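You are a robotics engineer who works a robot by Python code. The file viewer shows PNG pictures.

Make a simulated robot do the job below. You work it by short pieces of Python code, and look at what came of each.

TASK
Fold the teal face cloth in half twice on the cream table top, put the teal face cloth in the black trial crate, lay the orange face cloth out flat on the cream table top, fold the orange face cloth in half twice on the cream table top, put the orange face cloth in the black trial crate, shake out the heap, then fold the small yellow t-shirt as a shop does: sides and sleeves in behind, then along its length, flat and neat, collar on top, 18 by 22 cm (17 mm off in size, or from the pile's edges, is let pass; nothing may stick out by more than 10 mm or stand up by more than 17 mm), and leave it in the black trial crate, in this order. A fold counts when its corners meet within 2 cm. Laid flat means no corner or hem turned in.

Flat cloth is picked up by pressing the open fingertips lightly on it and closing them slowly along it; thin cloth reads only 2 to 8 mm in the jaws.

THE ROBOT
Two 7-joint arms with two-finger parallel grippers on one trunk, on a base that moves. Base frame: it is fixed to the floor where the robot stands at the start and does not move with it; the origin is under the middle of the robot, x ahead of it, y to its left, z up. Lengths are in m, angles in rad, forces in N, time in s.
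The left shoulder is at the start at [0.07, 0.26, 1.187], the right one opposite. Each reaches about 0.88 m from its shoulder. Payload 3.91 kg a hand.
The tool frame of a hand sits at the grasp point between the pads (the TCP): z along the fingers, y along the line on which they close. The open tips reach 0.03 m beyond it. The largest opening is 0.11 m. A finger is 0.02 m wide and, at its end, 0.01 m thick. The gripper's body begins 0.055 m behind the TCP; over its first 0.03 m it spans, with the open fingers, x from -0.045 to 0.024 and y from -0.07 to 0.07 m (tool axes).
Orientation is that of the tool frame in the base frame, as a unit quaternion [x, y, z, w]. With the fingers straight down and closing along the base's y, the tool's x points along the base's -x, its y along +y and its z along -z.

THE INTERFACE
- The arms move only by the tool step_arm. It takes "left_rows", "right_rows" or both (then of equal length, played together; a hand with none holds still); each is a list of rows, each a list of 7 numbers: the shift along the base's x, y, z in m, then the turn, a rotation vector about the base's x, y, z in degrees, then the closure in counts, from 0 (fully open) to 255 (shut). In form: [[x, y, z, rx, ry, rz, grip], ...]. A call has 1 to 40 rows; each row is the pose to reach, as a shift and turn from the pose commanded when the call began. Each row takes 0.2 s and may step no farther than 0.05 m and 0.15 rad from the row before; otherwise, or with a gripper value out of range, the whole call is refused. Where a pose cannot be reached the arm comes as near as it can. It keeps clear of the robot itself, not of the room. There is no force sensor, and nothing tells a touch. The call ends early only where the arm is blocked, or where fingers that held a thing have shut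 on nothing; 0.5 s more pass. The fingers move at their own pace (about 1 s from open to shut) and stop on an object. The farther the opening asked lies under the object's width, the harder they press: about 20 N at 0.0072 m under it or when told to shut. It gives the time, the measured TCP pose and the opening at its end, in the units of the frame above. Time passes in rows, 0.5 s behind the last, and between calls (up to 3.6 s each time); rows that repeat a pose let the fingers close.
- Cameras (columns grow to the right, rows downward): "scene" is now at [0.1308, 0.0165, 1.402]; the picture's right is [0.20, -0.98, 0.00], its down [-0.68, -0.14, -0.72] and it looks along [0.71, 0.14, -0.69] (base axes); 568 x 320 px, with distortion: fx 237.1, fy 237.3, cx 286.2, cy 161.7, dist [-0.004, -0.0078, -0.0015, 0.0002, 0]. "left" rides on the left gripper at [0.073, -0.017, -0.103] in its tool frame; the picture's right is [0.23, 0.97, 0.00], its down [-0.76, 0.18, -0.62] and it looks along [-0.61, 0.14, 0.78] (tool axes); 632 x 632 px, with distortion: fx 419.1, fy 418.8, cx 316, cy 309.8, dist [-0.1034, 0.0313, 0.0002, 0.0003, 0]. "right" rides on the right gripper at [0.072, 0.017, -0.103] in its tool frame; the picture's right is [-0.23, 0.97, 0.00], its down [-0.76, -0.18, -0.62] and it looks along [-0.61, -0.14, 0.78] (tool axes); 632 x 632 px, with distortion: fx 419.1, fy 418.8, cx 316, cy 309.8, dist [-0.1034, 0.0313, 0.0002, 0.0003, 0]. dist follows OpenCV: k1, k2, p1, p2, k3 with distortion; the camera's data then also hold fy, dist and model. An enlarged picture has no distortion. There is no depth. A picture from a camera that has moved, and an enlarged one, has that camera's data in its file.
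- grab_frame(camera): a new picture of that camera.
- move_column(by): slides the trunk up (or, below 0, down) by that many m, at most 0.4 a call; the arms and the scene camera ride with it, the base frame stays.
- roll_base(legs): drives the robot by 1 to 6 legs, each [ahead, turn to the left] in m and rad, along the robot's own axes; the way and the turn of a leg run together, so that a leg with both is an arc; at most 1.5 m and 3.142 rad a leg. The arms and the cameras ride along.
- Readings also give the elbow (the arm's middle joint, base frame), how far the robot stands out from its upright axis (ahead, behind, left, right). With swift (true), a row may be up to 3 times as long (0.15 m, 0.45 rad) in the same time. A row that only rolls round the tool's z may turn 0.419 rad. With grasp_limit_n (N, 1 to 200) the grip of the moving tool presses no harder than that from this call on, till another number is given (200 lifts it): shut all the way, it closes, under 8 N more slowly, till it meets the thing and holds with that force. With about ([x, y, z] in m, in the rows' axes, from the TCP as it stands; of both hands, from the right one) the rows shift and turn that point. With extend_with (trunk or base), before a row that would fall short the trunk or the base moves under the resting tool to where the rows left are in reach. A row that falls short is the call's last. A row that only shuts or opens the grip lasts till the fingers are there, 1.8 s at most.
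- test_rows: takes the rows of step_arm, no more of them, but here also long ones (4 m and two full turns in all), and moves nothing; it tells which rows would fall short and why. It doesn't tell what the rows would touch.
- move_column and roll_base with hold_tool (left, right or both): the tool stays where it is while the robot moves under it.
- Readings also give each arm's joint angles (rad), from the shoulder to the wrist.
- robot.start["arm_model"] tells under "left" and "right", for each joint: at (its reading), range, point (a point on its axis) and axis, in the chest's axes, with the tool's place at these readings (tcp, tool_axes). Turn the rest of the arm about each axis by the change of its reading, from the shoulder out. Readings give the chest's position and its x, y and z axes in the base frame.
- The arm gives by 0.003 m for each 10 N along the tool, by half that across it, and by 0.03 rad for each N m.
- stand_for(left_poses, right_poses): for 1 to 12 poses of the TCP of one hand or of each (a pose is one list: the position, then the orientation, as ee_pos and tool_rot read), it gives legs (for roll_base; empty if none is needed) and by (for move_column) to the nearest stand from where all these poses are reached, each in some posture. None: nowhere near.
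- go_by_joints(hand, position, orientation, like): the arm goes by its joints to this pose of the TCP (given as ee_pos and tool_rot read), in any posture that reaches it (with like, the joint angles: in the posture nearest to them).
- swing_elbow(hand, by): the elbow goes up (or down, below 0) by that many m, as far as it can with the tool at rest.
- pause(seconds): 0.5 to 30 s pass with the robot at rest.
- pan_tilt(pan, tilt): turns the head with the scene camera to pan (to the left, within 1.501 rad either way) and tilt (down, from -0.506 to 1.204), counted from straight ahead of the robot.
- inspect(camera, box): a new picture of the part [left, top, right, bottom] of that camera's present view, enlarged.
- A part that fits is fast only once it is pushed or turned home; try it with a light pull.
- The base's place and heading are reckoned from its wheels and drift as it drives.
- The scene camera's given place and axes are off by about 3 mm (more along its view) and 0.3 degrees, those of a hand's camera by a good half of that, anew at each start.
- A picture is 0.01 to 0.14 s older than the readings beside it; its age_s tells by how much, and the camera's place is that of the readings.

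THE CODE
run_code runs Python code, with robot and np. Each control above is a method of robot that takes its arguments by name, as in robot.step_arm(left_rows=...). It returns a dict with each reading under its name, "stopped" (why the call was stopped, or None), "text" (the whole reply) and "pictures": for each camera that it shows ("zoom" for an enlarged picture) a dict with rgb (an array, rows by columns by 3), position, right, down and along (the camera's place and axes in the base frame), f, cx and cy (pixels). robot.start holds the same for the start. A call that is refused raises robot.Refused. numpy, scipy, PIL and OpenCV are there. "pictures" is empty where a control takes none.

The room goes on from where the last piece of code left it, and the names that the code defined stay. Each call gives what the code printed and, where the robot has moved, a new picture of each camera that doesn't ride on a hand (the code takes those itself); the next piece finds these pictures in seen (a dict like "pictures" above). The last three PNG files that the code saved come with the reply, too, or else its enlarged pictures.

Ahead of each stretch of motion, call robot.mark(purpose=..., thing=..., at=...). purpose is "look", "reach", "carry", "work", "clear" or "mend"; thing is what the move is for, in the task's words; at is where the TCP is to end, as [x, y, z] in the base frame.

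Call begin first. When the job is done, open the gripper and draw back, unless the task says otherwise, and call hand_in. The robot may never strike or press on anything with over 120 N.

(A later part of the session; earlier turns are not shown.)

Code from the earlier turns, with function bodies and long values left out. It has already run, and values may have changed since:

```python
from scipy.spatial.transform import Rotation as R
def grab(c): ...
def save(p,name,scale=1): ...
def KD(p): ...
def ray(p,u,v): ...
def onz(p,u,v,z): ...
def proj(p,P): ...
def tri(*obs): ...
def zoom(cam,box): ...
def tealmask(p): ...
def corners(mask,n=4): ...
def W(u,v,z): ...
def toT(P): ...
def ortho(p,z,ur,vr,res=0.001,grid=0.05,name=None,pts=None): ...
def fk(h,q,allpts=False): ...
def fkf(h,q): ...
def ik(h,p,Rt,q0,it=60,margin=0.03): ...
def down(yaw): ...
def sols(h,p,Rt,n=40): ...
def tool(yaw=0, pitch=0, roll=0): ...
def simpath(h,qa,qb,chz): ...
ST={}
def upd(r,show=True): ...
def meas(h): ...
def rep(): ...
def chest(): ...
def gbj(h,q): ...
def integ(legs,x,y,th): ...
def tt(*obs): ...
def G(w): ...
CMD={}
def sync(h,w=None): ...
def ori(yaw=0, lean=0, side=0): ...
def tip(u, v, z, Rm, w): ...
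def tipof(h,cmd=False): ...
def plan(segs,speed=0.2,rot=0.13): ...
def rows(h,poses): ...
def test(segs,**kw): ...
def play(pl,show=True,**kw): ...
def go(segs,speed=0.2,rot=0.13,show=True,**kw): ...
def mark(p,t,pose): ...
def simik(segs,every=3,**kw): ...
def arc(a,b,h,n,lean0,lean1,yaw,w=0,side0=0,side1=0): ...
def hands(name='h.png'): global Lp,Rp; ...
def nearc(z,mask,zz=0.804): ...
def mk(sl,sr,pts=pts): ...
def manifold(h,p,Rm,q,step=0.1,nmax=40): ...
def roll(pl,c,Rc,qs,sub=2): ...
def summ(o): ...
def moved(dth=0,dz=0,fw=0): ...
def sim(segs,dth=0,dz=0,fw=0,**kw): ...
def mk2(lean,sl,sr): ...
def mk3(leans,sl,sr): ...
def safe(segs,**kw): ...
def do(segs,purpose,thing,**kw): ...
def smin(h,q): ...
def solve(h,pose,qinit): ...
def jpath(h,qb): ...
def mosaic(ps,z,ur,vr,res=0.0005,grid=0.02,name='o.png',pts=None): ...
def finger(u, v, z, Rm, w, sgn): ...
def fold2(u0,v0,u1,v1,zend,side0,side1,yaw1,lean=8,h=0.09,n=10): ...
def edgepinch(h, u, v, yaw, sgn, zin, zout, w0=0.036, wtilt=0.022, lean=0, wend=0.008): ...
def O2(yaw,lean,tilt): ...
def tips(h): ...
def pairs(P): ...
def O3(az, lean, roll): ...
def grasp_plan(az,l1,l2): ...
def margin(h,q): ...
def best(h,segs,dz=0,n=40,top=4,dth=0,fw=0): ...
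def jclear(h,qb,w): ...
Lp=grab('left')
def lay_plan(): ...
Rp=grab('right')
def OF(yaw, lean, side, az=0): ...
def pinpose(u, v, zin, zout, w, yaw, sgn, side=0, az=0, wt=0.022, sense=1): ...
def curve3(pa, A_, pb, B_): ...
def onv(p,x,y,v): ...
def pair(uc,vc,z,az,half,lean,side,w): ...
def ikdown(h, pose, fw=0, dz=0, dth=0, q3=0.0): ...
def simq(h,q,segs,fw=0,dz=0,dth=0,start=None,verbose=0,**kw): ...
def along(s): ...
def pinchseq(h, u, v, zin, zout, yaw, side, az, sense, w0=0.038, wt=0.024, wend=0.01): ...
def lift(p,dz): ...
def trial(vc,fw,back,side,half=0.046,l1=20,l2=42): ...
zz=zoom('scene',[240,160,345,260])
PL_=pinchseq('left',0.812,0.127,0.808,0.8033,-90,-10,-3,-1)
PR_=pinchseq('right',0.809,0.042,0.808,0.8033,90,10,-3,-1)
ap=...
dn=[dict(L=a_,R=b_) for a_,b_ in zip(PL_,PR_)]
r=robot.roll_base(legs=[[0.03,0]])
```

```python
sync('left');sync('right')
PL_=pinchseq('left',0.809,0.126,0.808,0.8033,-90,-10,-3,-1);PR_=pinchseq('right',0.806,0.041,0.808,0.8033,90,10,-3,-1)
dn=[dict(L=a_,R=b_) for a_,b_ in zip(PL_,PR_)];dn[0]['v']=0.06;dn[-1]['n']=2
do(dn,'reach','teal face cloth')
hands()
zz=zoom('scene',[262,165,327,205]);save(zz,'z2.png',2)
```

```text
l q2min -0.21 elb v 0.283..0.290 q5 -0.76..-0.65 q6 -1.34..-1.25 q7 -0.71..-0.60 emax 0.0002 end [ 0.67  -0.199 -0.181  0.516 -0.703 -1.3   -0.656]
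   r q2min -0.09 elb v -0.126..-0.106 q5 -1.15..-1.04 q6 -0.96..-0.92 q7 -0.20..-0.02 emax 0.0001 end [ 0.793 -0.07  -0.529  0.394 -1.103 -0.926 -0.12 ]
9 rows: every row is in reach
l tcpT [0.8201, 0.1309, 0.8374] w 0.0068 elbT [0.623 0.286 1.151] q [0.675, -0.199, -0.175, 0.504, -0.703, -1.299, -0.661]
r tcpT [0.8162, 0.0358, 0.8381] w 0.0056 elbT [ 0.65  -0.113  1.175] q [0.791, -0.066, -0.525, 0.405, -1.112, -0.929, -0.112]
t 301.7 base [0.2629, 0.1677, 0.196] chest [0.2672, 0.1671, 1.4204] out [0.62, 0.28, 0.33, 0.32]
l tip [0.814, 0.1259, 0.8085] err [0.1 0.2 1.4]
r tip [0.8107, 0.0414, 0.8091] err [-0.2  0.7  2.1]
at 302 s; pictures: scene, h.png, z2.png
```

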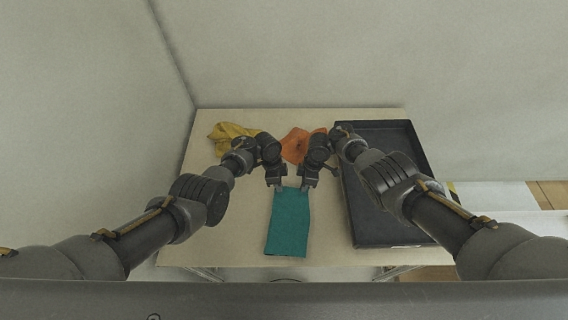

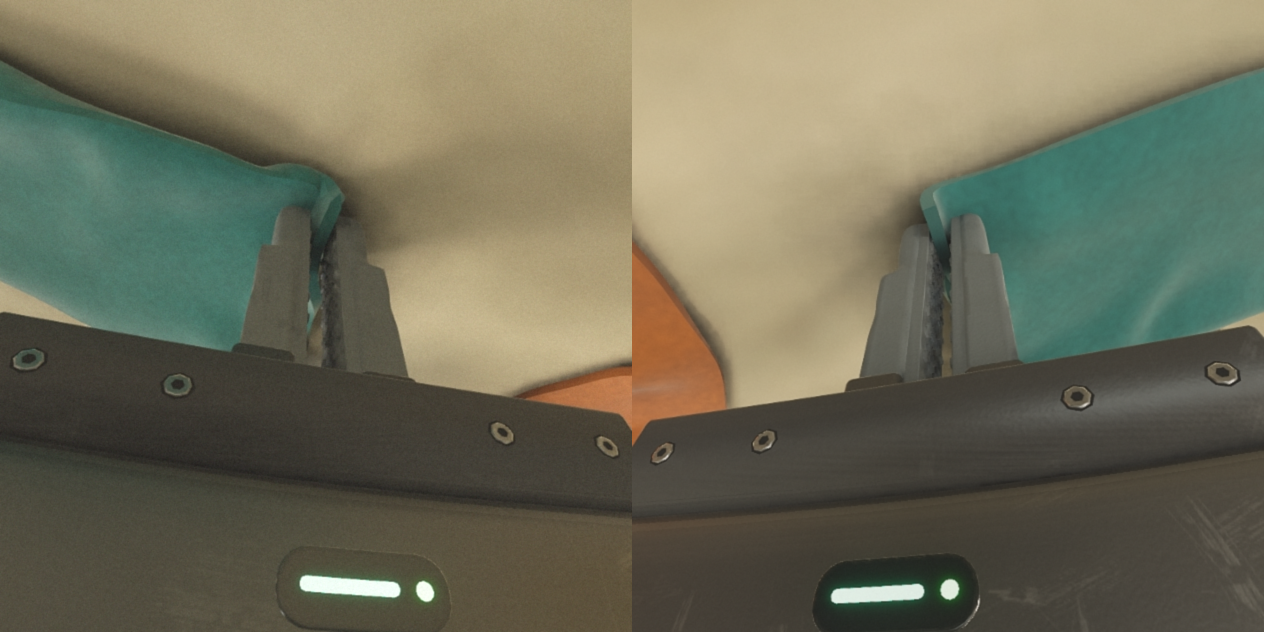

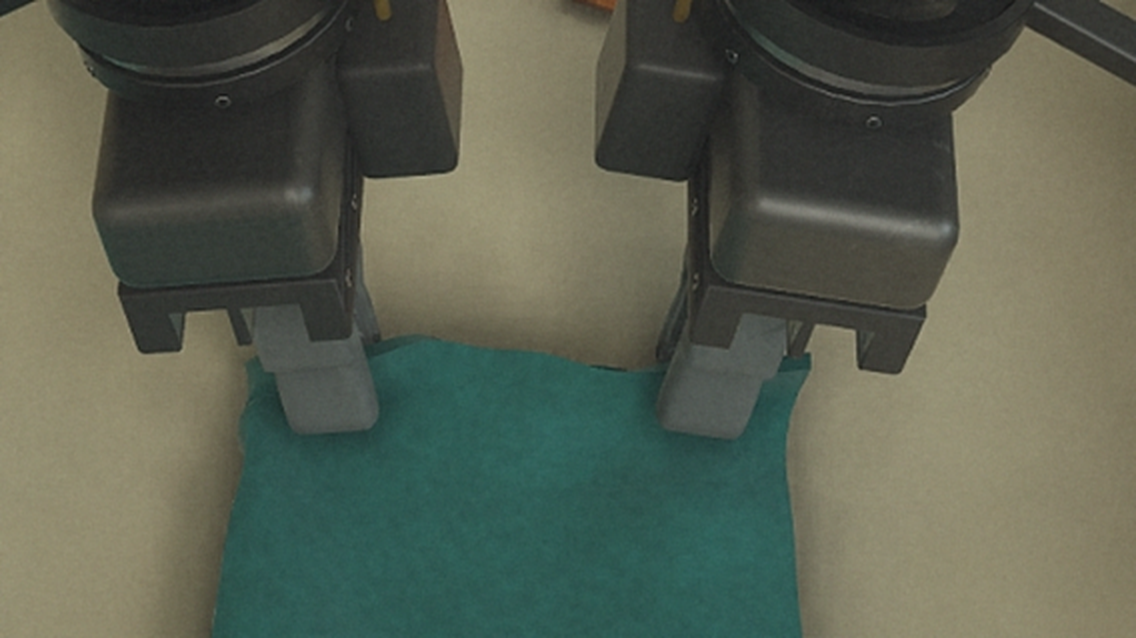

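```python
def simall(a_segs,dth,dz,fw,b_segs):
    c0,R0_=chest();qs={h:np.array(ST[h+'_joint angles']) for h in CMD}
    pl=plan(a_segs);o=roll(pl,c0,R0_,qs);print('a');summ(o);sv=dict(CMD)
    for h in pl: qs[h]=o[h][-1][0];CMD[h]=pl[h][-1]
    rec={h:[] for h in qs}
    for k_ in np.linspace(0,1,11):
        Rc=R.from_euler('z',dth*k_).as_matrix()@R0_;c=c0+[0,0,dz*k_]+R0_[:,0]*fw*k_
        for h in qs:
            qs[h],e,pts=ik(h,Rc.T@(CMD[h][0]-c),Rc.T@CMD[h][1],qs[h]);rec[h].append((qs[h],e,toT(c+Rc@pts[3])))
    print('hold');summ(rec);print('b');summ(roll(plan(b_segs),c,Rc,qs));CMD.update(sv)
hf=0.0422
up=[pair(0.806,0.0845,0.84,-3,hf,0,10,0),pair(0.775,0.088,0.878,-4,hf,15,10,0),pair(0.72,0.095,0.90,-6,hf,27,10,0)]
land=[pair(0.665,0.103,0.895,-8,hf,36,10,0),pair(0.62,0.111,0.865,-9,hf,42,10,0),pair(0.603,0.114,0.835,-9,hf,45,10,0),pair(0.55,0.12,0.83,-9,hf,45,10,0.03)]
for fw in (-0.2,-0.24): simall(up,0,0,fw,land)
safe(up)
```

```text
a
   l q2min -0.17 elb v 0.296..0.442 q5 -0.98..-0.60 q6 -1.43..-1.32 q7 -0.49..-0.17 emax 0.0002 end [ 0.239  0.258 -0.854  1.866 -0.604 -1.32  -0.174]
   r q2min 0.01 elb v -0.248..-0.140 q5 -1.33..-0.87 q6 -1.38..-0.97 q7 0.13..0.47 emax 0.0002 end [ 0.399  0.326 -1.049  1.886 -0.872 -1.377  0.467]
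hold
   l q2min 0.08 elb v 0.379..0.442 q5 -0.70..-0.60 q6 -1.32..-1.01 q7 -0.37..-0.17 emax 0.0001 end [ 0.609  0.079 -0.698  1.182 -0.648 -1.011 -0.367]
   r q2min 0.19 elb v -0.248..-0.198 q5 -0.88..-0.74 q6 -1.38..-0.96 q7 0.21..0.47 emax 0.0002 end [ 0.75   0.193 -1.037  1.242 -0.736 -0.963  0.211]
b
   l q2min 0.16 elb v 0.408..0.486 q5 -0.53..0.44 q6 -1.01..-0.78 q7 -0.71..-0.37 emax 0.0003 end [ 0.318  0.391 -1.379  1.604  0.436 -0.804 -0.714]
   r q2min 0.16 elb v -0.235..-0.188 q5 -0.57..0.49 q6 -1.31..-1.05 q7 0.20..0.25 emax 0.0002 end [ 0.814  0.163 -2.204  1.536  0.491 -1.307  0.248]
a
   l q2min -0.17 elb v 0.296..0.442 q5 -0.98..-0.60 q6 -1.43..-1.32 q7 -0.49..-0.17 emax 0.0002 end [ 0.239  0.258 -0.854  1.866 -0.604 -1.32  -0.174]
   r q2min 0.01 elb v -0.248..-0.140 q5 -1.33..-0.87 q6 -1.38..-0.97 q7 0.13..0.47 emax 0.0002 end [ 0.399  0.326 -1.049  1.886 -0.872 -1.377  0.467]
hold
   l q2min 0.03 elb v 0.361..0.442 q5 -0.70..-0.60 q6 -1.32..-0.91 q7 -0.44..-0.17 emax 0.0001 end [ 0.712  0.033 -0.704  0.97  -0.606 -0.911 -0.435]
   r q2min 0.14 elb v -0.248..-0.177 q5 -0.88..-0.69 q6 -1.38..-0.86 q7 0.13..0.47 emax 0.0002 end [ 0.824  0.137 -1.046  1.045 -0.689 -0.859  0.131]
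b
   l q2min 0.12 elb v 0.392..0.474 q5 -0.53..0.29 q6 -0.93..-0.72 q7 -0.68..-0.42 emax 0.0003 end [ 0.338  0.356 -1.261  1.521  0.286 -0.766 -0.681]
   r q2min 0.20 elb v -0.221..-0.199 q5 -0.56..0.42 q6 -1.20..-0.96 q7 0.13..0.16 emax 0.0002 end [ 0.757  0.201 -2.008  1.455  0.42  -1.196  0.132]
   l q2min -0.17 elb v 0.296..0.442 q5 -0.98..-0.60 q6 -1.43..-1.32 q7 -0.49..-0.17 emax 0.0002 end [ 0.239  0.258 -0.854  1.866 -0.603 -1.32  -0.175]
   r q2min 0.01 elb v -0.248..-0.140 q5 -1.33..-0.88 q6 -1.38..-0.96 q7 0.13..0.47 emax 0.0002 end [ 0.401  0.326 -1.05   1.886 -0.876 -1.376  0.473]
7 rows: every row is in reach
at 302 s; pictures: scene
```

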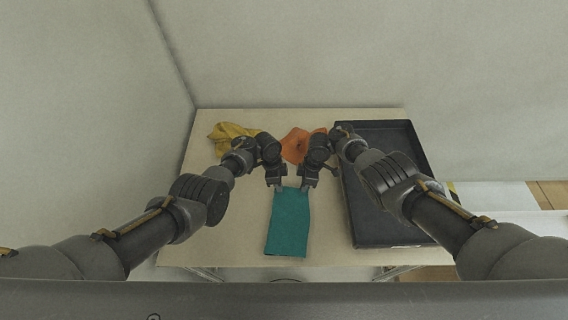

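```python
up=[pair(0.806,0.0845,0.84,-3,hf,0,10,0),pair(0.775,0.088,0.878,-4,hf,15,10,0),pair(0.73,0.094,0.898,-6,hf,27,10,0)]
if do(up,'work','teal face cloth',speed=0.15):
    r=robot.roll_base(legs=[[-0.24,0]],hold_tool='both');upd(r);print(r['stopped']);sync('left');sync('right')
hands()
zz=zoom('scene',[255,135,335,205]);save(zz,'z2.png',2)
```

```text
l q2min -0.17 elb v 0.296..0.437 q5 -0.98..-0.60 q6 -1.43..-1.31 q7 -0.49..-0.19 emax 0.0003 end [ 0.248  0.245 -0.836  1.834 -0.604 -1.306 -0.195]
   r q2min 0.01 elb v -0.249..-0.140 q5 -1.33..-0.83 q6 -1.35..-0.96 q7 0.13..0.43 emax 0.0002 end [ 0.412  0.329 -1.05   1.861 -0.832 -1.354  0.427]
7 rows: every row is in reach
l tcpT [0.7225, 0.1427, 0.923] w 0.004 elbT [0.478 0.436 1.063] q [0.237, 0.239, -0.813, 1.836, -0.621, -1.3, -0.199]
r tcpT [0.7124, 0.0484, 0.9236] w 0.0028 elbT [ 0.523 -0.251  1.09 ] q [0.41, 0.332, -1.056, 1.866, -0.812, -1.353, 0.415]
t 303.7 base [0.2629, 0.1677, 0.196] chest [0.2698, 0.1668, 1.4202] out [0.46, 0.28, 0.4, 0.43]
l tip [0.735, 0.1359, 0.8966] err [ 0.6 -0.1 -1.4]
r tip [0.7263, 0.0522, 0.8973] err [ 0.7  0.2 -0.7]
l tcpT [0.7239, 0.1421, 0.924] w 0.004 elbT [0.404 0.357 1.155] q [0.737, 0.019, -0.705, 0.911, -0.592, -0.876, -0.454]
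r tcpT [0.7139, 0.0479, 0.924] w 0.0028 elbT [ 0.416 -0.17   1.176] q [0.831, 0.12, -1.031, 0.997, -0.667, -0.838, 0.086]
t 309.3 base [0.0345, 0.1222, 0.188] chest [0.0349, 0.1235, 1.4196] out [0.69, 0.28, 0.33, 0.36]
None
at 309 s; pictures: scene, h.png, z2.png
```

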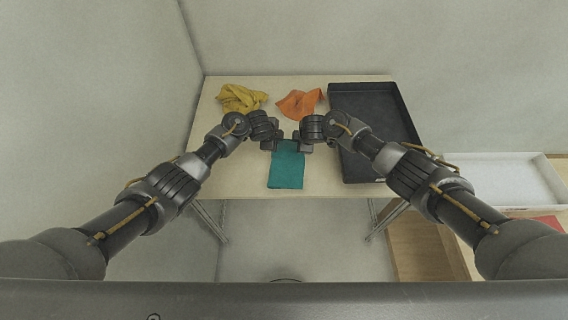

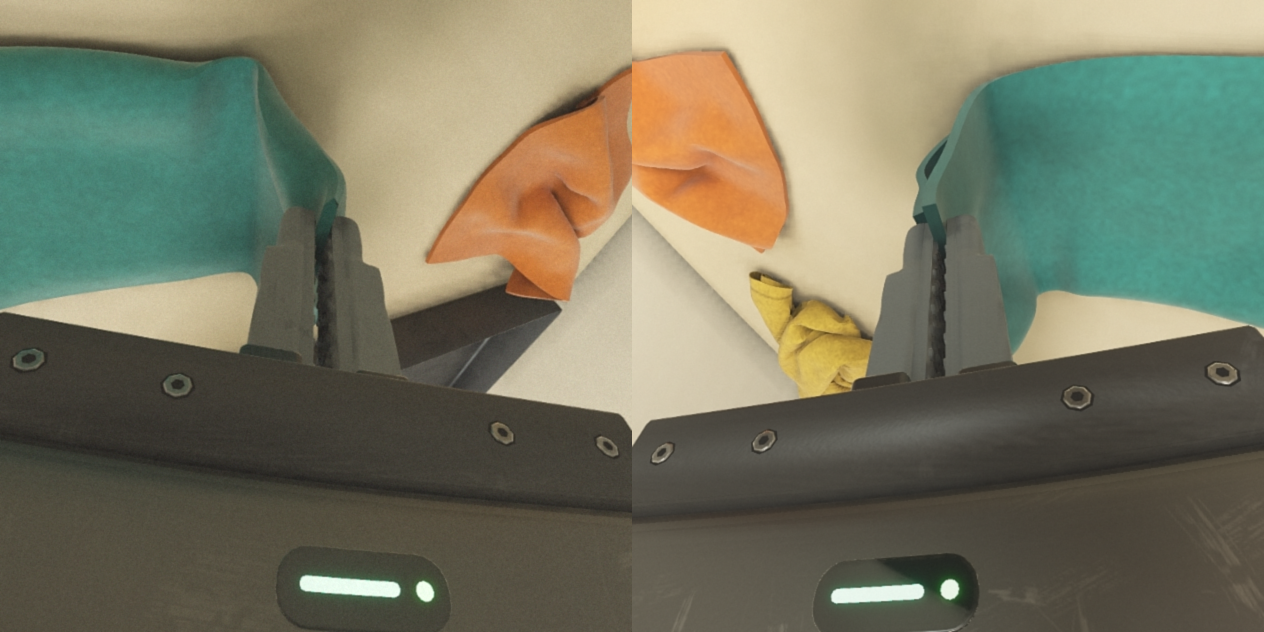

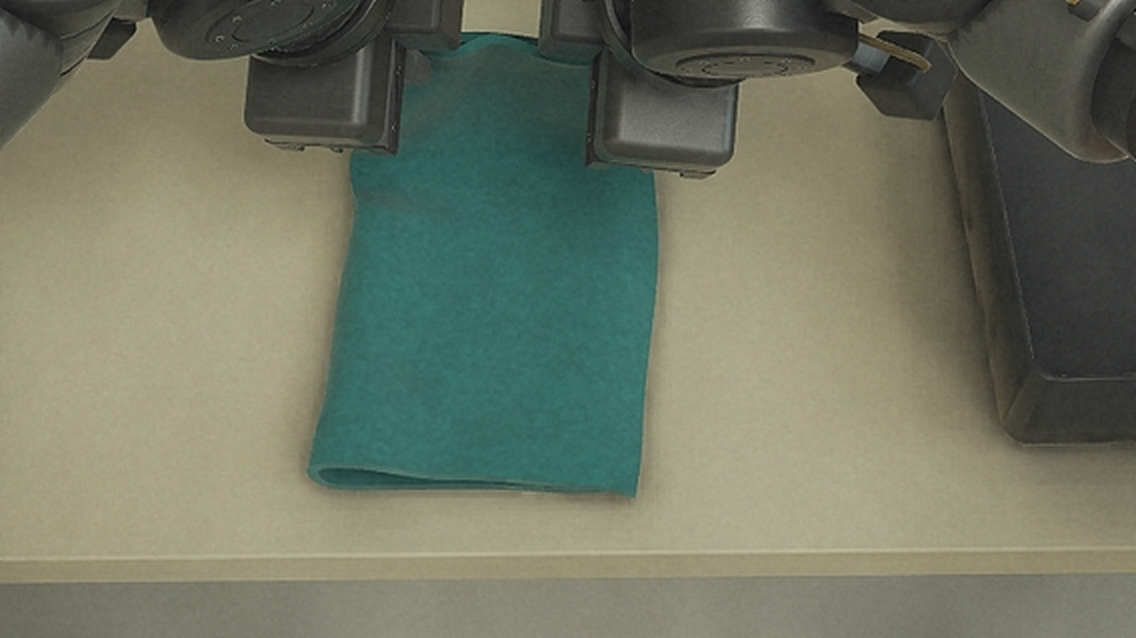

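```python
zl=zoom('left',[240,110,400,270]);zr=zoom('right',[230,110,390,270])
save(np.hstack([zl['rgb'],zr['rgb']]),'z1.png')
z2=zoom('scene',[272,125,312,152]);save(z2,'z2.png',2)
```

```text
at 309 s; pictures: z1.png, z2.png
```

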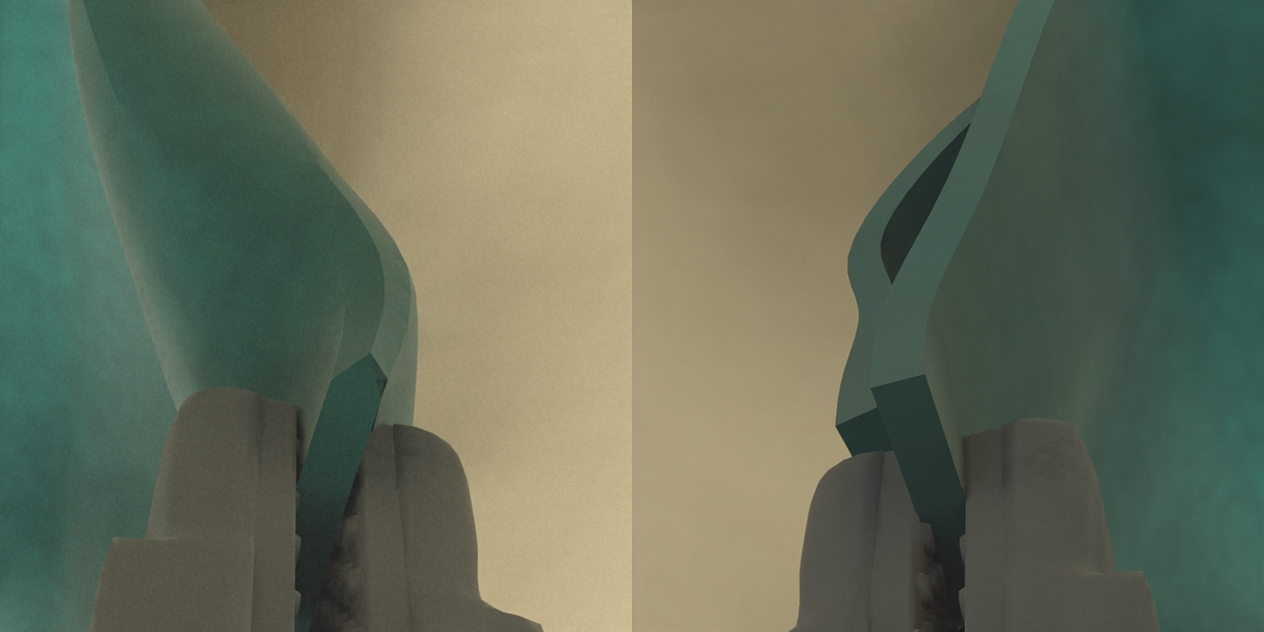

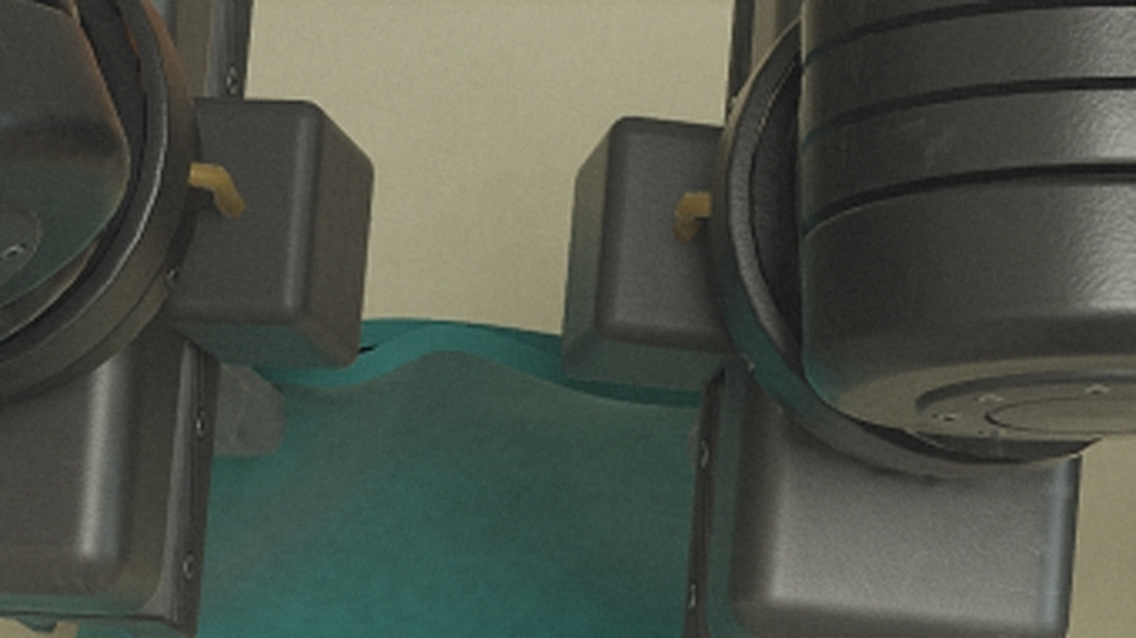

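```python
nl=toT(onz(zz,308/2,472/2,0.808));nr=toT(onz(zz,636/2,496/2,0.807));print(nl,nr,'edge',toT(onz(zz,480/2,553/2,0.8003)))
e_=(nl-nr)[:2];e_/=np.linalg.norm(e_);azn=np.degrees(np.arctan2(-e_[0],e_[1]));dn_=np.array([e_[1],-e_[0]]);print(azn)
cen=nl[:2]+[0.003,0]-e_*(0.021+hf)+dn_*0.022;print(cen)
land=[pair(0.67,0.10,0.895,-6,hf,36,10,0),pair(cen[0]+0.028,cen[1]-0.002,0.868,azn,hf,42,10,0),pair(cen[0]+0.006,cen[1],0.842,azn,hf,45,10,0)]
safe(land+[pair(cen[0]-0.04,cen[1],0.83,azn,hf,45,10,0)])
```

```text
[0.586 0.181 0.808] [0.573 0.045 0.807] edge [0.551 0.109 0.8  ]
-5.312755559053204
[0.605 0.116]
   l q2min 0.11 elb v 0.388..0.464 q5 -0.51..0.36 q6 -0.95..-0.80 q7 -0.63..-0.42 emax 0.0001 end [ 0.379  0.327 -1.326  1.489  0.358 -0.815 -0.629]
   r q2min 0.20 elb v -0.224..-0.198 q5 -0.55..0.42 q6 -1.09..-0.93 q7 -0.00..0.12 emax 0.0001 end [ 0.72   0.248 -1.912  1.45   0.417 -1.09  -0.004]
7 rows: every row is in reach
at 309 s; pictures: scene
```

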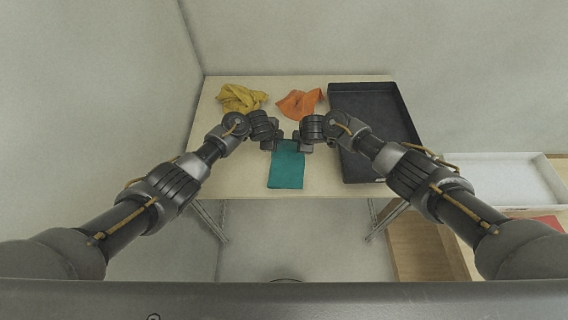

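```python
do(land,'work','teal face cloth',speed=0.15)
hands()
zz=zoom('scene',[255,150,325,200]);save(zz,'z2.png',2)
zl=zoom('left',[160,90,460,390]);zr=zoom('right',[160,90,460,390])
save(np.hstack([zl['rgb'],zr['rgb']]),'z1.png')
```

```text
l q2min 0.08 elb v 0.378..0.454 q5 -0.54..0.20 q6 -0.95..-0.80 q7 -0.57..-0.42 emax 0.0001 end [ 0.437  0.299 -1.235  1.417  0.205 -0.795 -0.574]
   r q2min 0.17 elb v -0.224..-0.189 q5 -0.60..0.25 q6 -1.03..-0.90 q7 0.02..0.12 emax 0.0001 end [ 0.733  0.246 -1.764  1.383  0.246 -1.022  0.02 ]
7 rows: every row is in reach
l tcpT [0.5948, 0.1649, 0.8627] w 0.0037 elbT [0.299 0.455 1.088] q [0.433, 0.3, -1.227, 1.417, 0.201, -0.792, -0.581]
r tcpT [0.5846, 0.0704, 0.863] w 0.0028 elbT [ 0.368 -0.215  1.136] q [0.724, 0.25, -1.754, 1.389, 0.255, -1.021, 0.005]
t 311.9 base [0.0346, 0.1222, 0.188] chest [0.0355, 0.1236, 1.4196] out [0.56, 0.28, 0.42, 0.4]
l tip [0.6151, 0.1576, 0.8418] err [ 0.6  0.1 -0.2]
r tip [0.6058, 0.0737, 0.8421] err [-0.8  0.2  0.1]
at 312 s; pictures: scene, h.png, z2.png, z1.png
```

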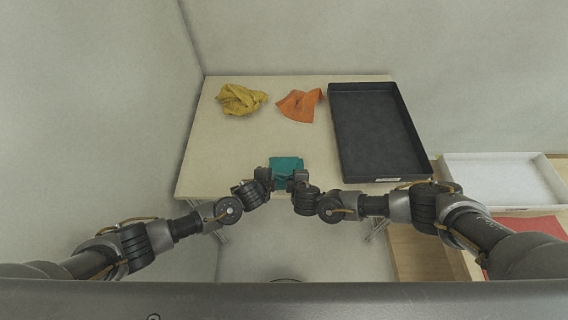

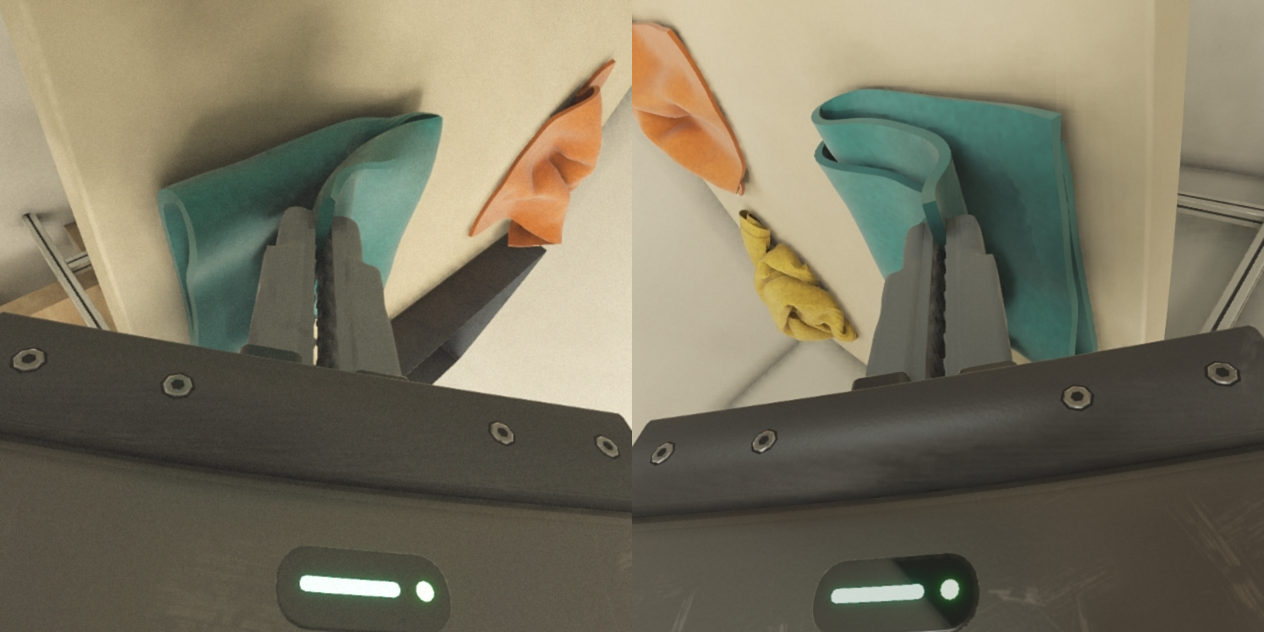

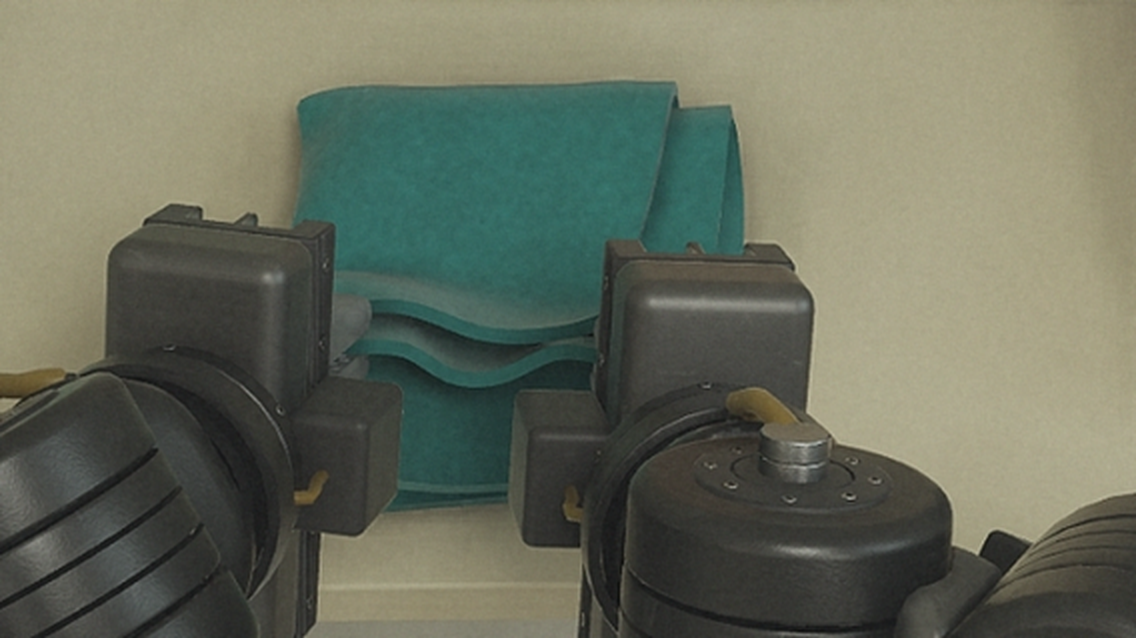

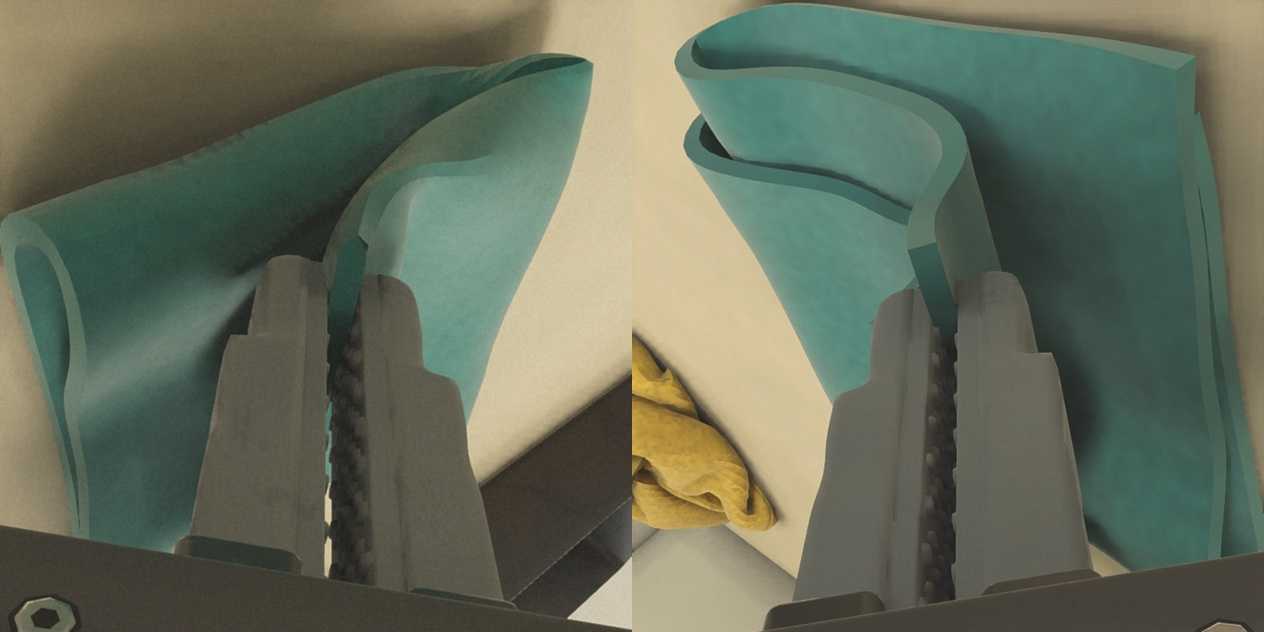

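```python
def trace(p,pts,vs):
    vs=np.interp(np.arange(len(pts)),np.linspace(0,len(pts)-1,len(vs)),vs)
    Pp=np.array([onv(p,x,y,v_) for (x,y),v_ in zip(pts,vs)]);cl=np.r_[0,np.cumsum(np.linalg.norm(np.diff(Pp,axis=0),axis=1))]
    for p_,l_ in zip(Pp,cl): print(p_.round(4),round(l_,4))
print('B1',[toT(onz(zr,1178-632,68,z_)) for z_ in (0.808,0.814)])
print('B loop',tt((zr,683-632,66),(zz,735/2,107/2)),'A loop',tt((zr,690-632,150),(zz,676/2,83/2)))
print('near-left',toT(onz(zl,3,222,0.808)), 'table edge',toT(onz(Rp,1160-632,150,0.8003)),toT(onz(Lp,75,200,0.8003)))
trace(zr,[(x-632,y) for x,y in [(921,245),(923,215),(940,185),(953,150),(940,115),(890,90),(830,74),(760,72),(710,75),(686,62),(705,33),(770,9),(850,12),(950,28),(1060,42),(1185,60)]],[0.045,0.038,0.031,0.028,0.036,0.044])
print('cam',toT(zr['position']))
```

```text
B1 [array([0.58 , 0.043, 0.808]), array([0.575, 0.04 , 0.814])]
B loop (array([0.701, 0.038, 0.825]), array([0.002, 0.002])) A loop (array([0.706, 0.056, 0.831]), array([0.001, 0.001]))
near-left [0.574 0.175 0.808] table edge [0.55  0.054 0.8  ] [0.55  0.177 0.8  ]
[0.591 0.045 0.855] 0.0
[0.592 0.043 0.851] 0.0044
[0.592 0.04  0.847] 0.0091
[0.593 0.038 0.843] 0.0146
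[0.599 0.036 0.838] 0.0222
[0.61  0.033 0.837] 0.0339
[0.622 0.031 0.838] 0.0466
[0.638 0.03  0.841] 0.0625
[0.648 0.029 0.844] 0.0729
[0.658 0.028 0.843] 0.0834
[0.679 0.031 0.826] 0.1099
[0.679 0.033 0.81 ] 0.1269
[0.658 0.036 0.805] 0.1487
[0.629 0.039 0.806] 0.1776
[0.605 0.041 0.804] 0.2021
[0.582 0.044 0.803] 0.2255
cam [ 0.503 -0.012  0.914]
at 312 s; pictures: none, as the robot has not moved
```

```python
Ol=OF(-90,45,-10,-2);Or=OF(90,45,10,-2)
lo=[dict(L=tip(0.597,0.151,0.838,Ol,0),R=tip(0.594,0.0665,0.834,Or,0),v=0.06),dict(L=tip(0.593,0.150,0.828,Ol,0),R=tip(0.590,0.0655,0.8215,Or,0),v=0.05,n=2)]
do(lo,'work','teal face cloth')
hands()
zz=zoom('scene',[255,150,325,200]);save(zz,'z2.png',2)
zl=zoom('left',[160,90,460,390]);zr=zoom('right',[160,90,460,390])
save(np.hstack([zl['rgb'],zr['rgb']]),'z1.png')
```

```text
l q2min 0.26 elb v 0.441..0.449 q5 0.27..0.36 q6 -0.85..-0.82 q7 -0.62..-0.60 emax 0.0001 end [ 0.398  0.263 -1.29   1.4    0.356 -0.821 -0.615]
   r q2min 0.26 elb v -0.227..-0.220 q5 0.27..0.30 q6 -1.00..-0.95 q7 -0.01..-0.01 emax 0.0002 end [ 0.715  0.269 -1.825  1.373  0.305 -0.951 -0.013]
4 rows: every row is in reach
l tcpT [0.5723, 0.1561, 0.8489] w 0.0037 elbT [0.286 0.441 1.08 ] q [0.398, 0.264, -1.285, 1.398, 0.346, -0.82, -0.614]
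r tcpT [0.5687, 0.061, 0.8429] w 0.0028 elbT [ 0.365 -0.222  1.135] q [0.723, 0.269, -1.834, 1.374, 0.291, -0.951, 0.014]
t 313.2 base [0.0346, 0.1222, 0.188] chest [0.0351, 0.1232, 1.4202] out [0.54, 0.28, 0.41, 0.41]
l tip [0.5929, 0.1501, 0.828] err [-0.1  0.1 -0. ]
r tip [0.5897, 0.0655, 0.822] err [-0.3  0.   0.5]
at 313 s; pictures: scene, h.png, z2.png, z1.png
```

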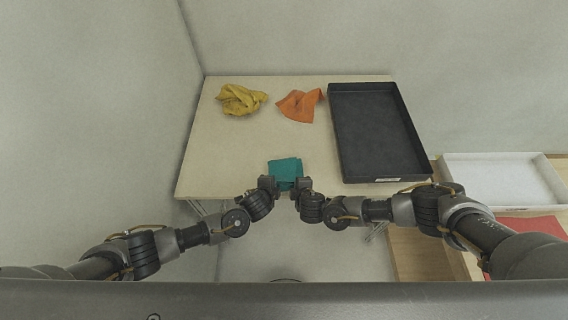

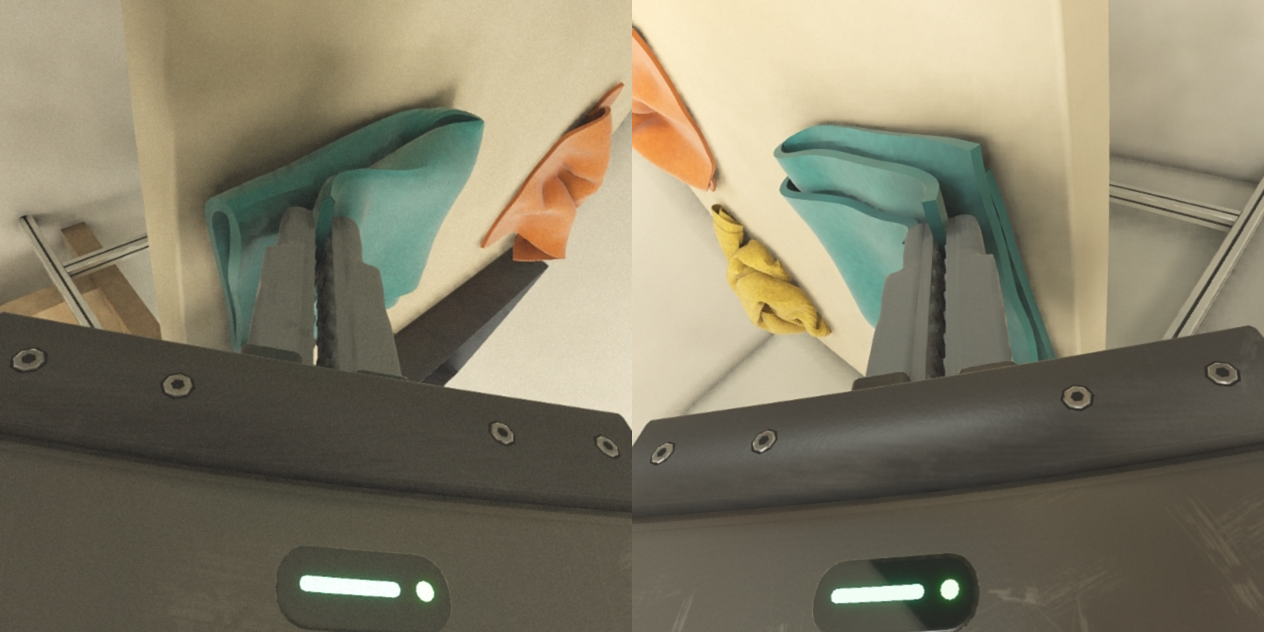

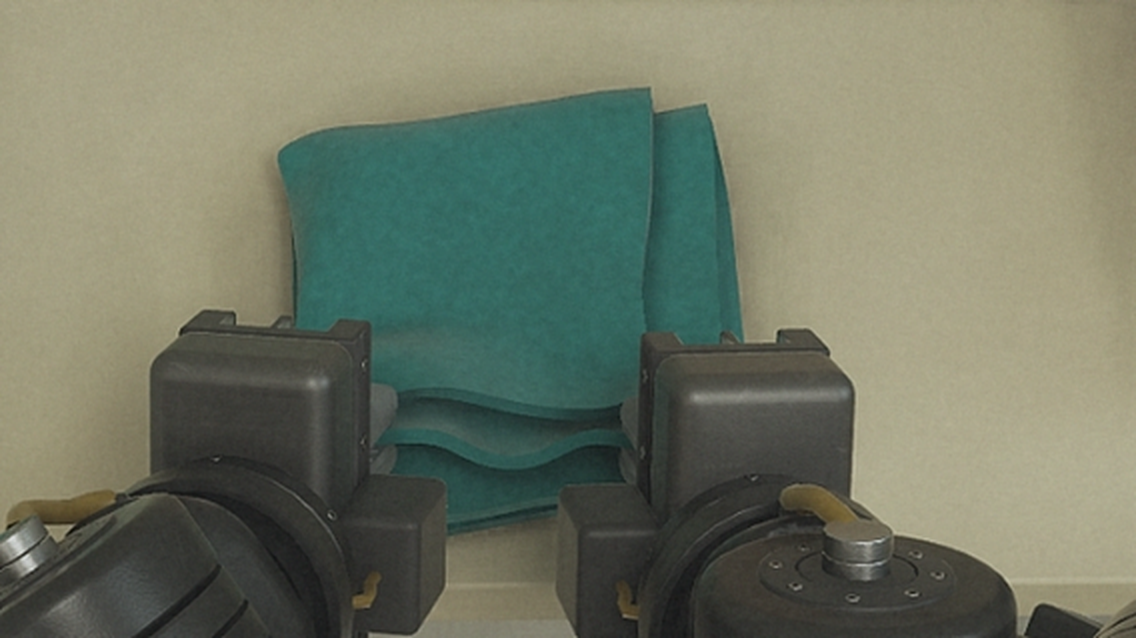

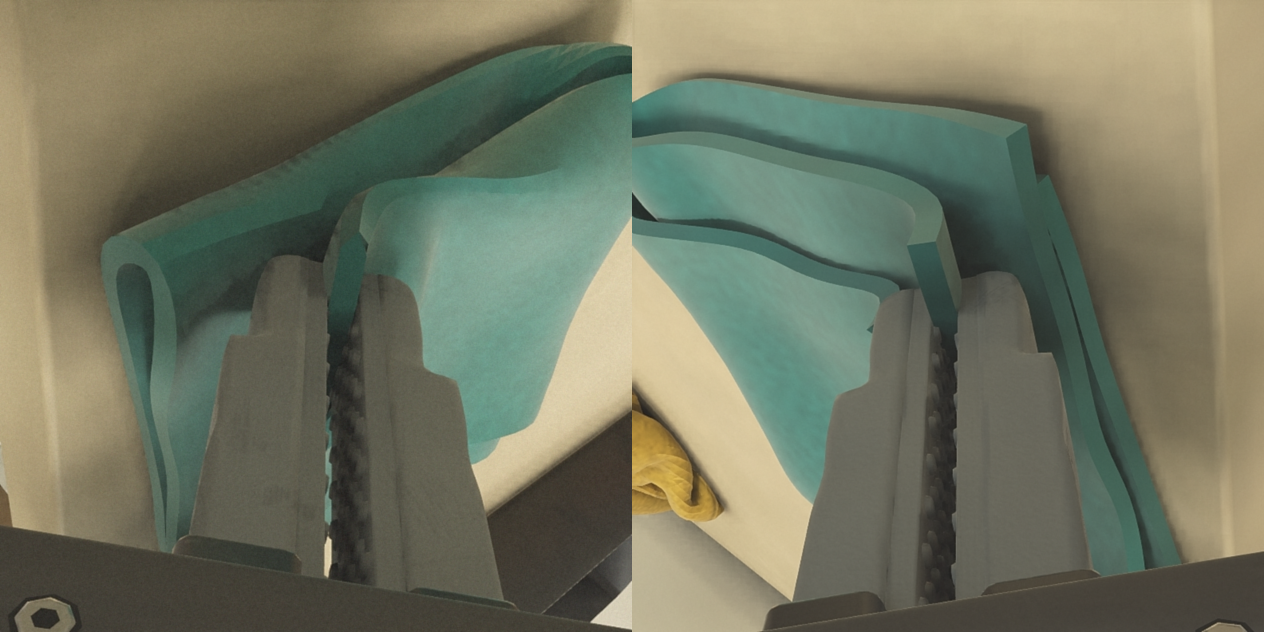

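```python
print('B1',[toT(onz(zr,1017-632,131,z_)) for z_ in (0.806,0.81)],'A1',[toT(onz(zr,1044-632,178,z_)) for z_ in (0.803,0.806)])
print('near-left',toT(onz(zl,104,245,0.808)))
print('held B2',onv(zr,921-632,245,0.038),onv(zr,921-632,245,0.041),'held left',onv(zl,358,240,0.169),onv(zl,358,240,0.173))
mosaic([zz],0.82,(0.55,0.73),(0.02,0.2),res=0.00025,grid=0.01)
```

```text
B1 [array([0.582, 0.036, 0.806]), array([0.578, 0.033, 0.81 ])] A1 [array([0.582, 0.046, 0.803]), array([0.579, 0.043, 0.806])]
near-left [0.56  0.166 0.808]
held B2 [0.579 0.038 0.833] [0.583 0.041 0.83 ] held left [0.594 0.169 0.828] [0.59  0.173 0.832]
at 313 s; pictures: o.png
```

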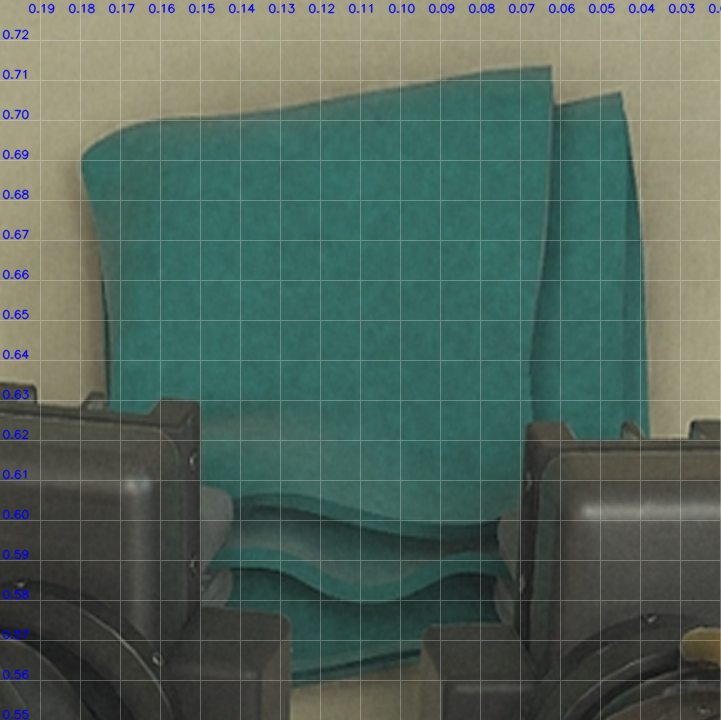

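```python
tips('right')
f0=np.array([0.5887,0.0655])
op=[dict(R=finger(*f0,0.8205,Or,0.018,1),n=2),dict(R=finger(f0[0]-0.004,f0[1],0.8205,Or,0.03,1),n=2),dict(R=finger(f0[0]-0.035,f0[1]-0.004,0.826,Or,0.034,1),v=0.08),
    dict(R=tip(0.572,0.045,0.86,OF(90,22,12,-2),0.036),v=0.12)]
do(op,'clear','teal face cloth')
hands()
zz=zoom('scene',[255,150,325,200]);save(zz,'z2.png',2)
zr=zoom('right',[130,60,430,360]);save(zr,'z1.png',1.5)
```

```text
+y finger [0.5887, 0.0656, 0.821] -y finger [0.5907, 0.0655, 0.8229]
   r q2min 0.27 elb v -0.259..-0.222 q5 -0.80..0.38 q6 -1.04..-0.95 q7 -0.03..0.34 emax 0.0003 end [ 0.619  0.325 -1.124  1.505 -0.801 -0.953  0.344]
10 rows: every row is in reach
l tcpT [0.5724, 0.1562, 0.8492] w 0.0037 elbT [0.287 0.441 1.08 ] q [0.398, 0.264, -1.285, 1.4, 0.346, -0.82, -0.614]
r tcpT [0.5595, 0.0391, 0.8873] w 0.0366 elbT [ 0.346 -0.246  1.127] q [0.607, 0.328, -1.115, 1.513, -0.789, -0.958, 0.328]
t 315.9 base [0.0346, 0.1222, 0.188] chest [0.0349, 0.1234, 1.4202] out [0.54, 0.28, 0.41, 0.44]
r tip [0.5708, 0.0451, 0.8602] err [-1.2  0.1  0.2]
at 316 s; pictures: scene, h.png, z2.png, z1.png
```

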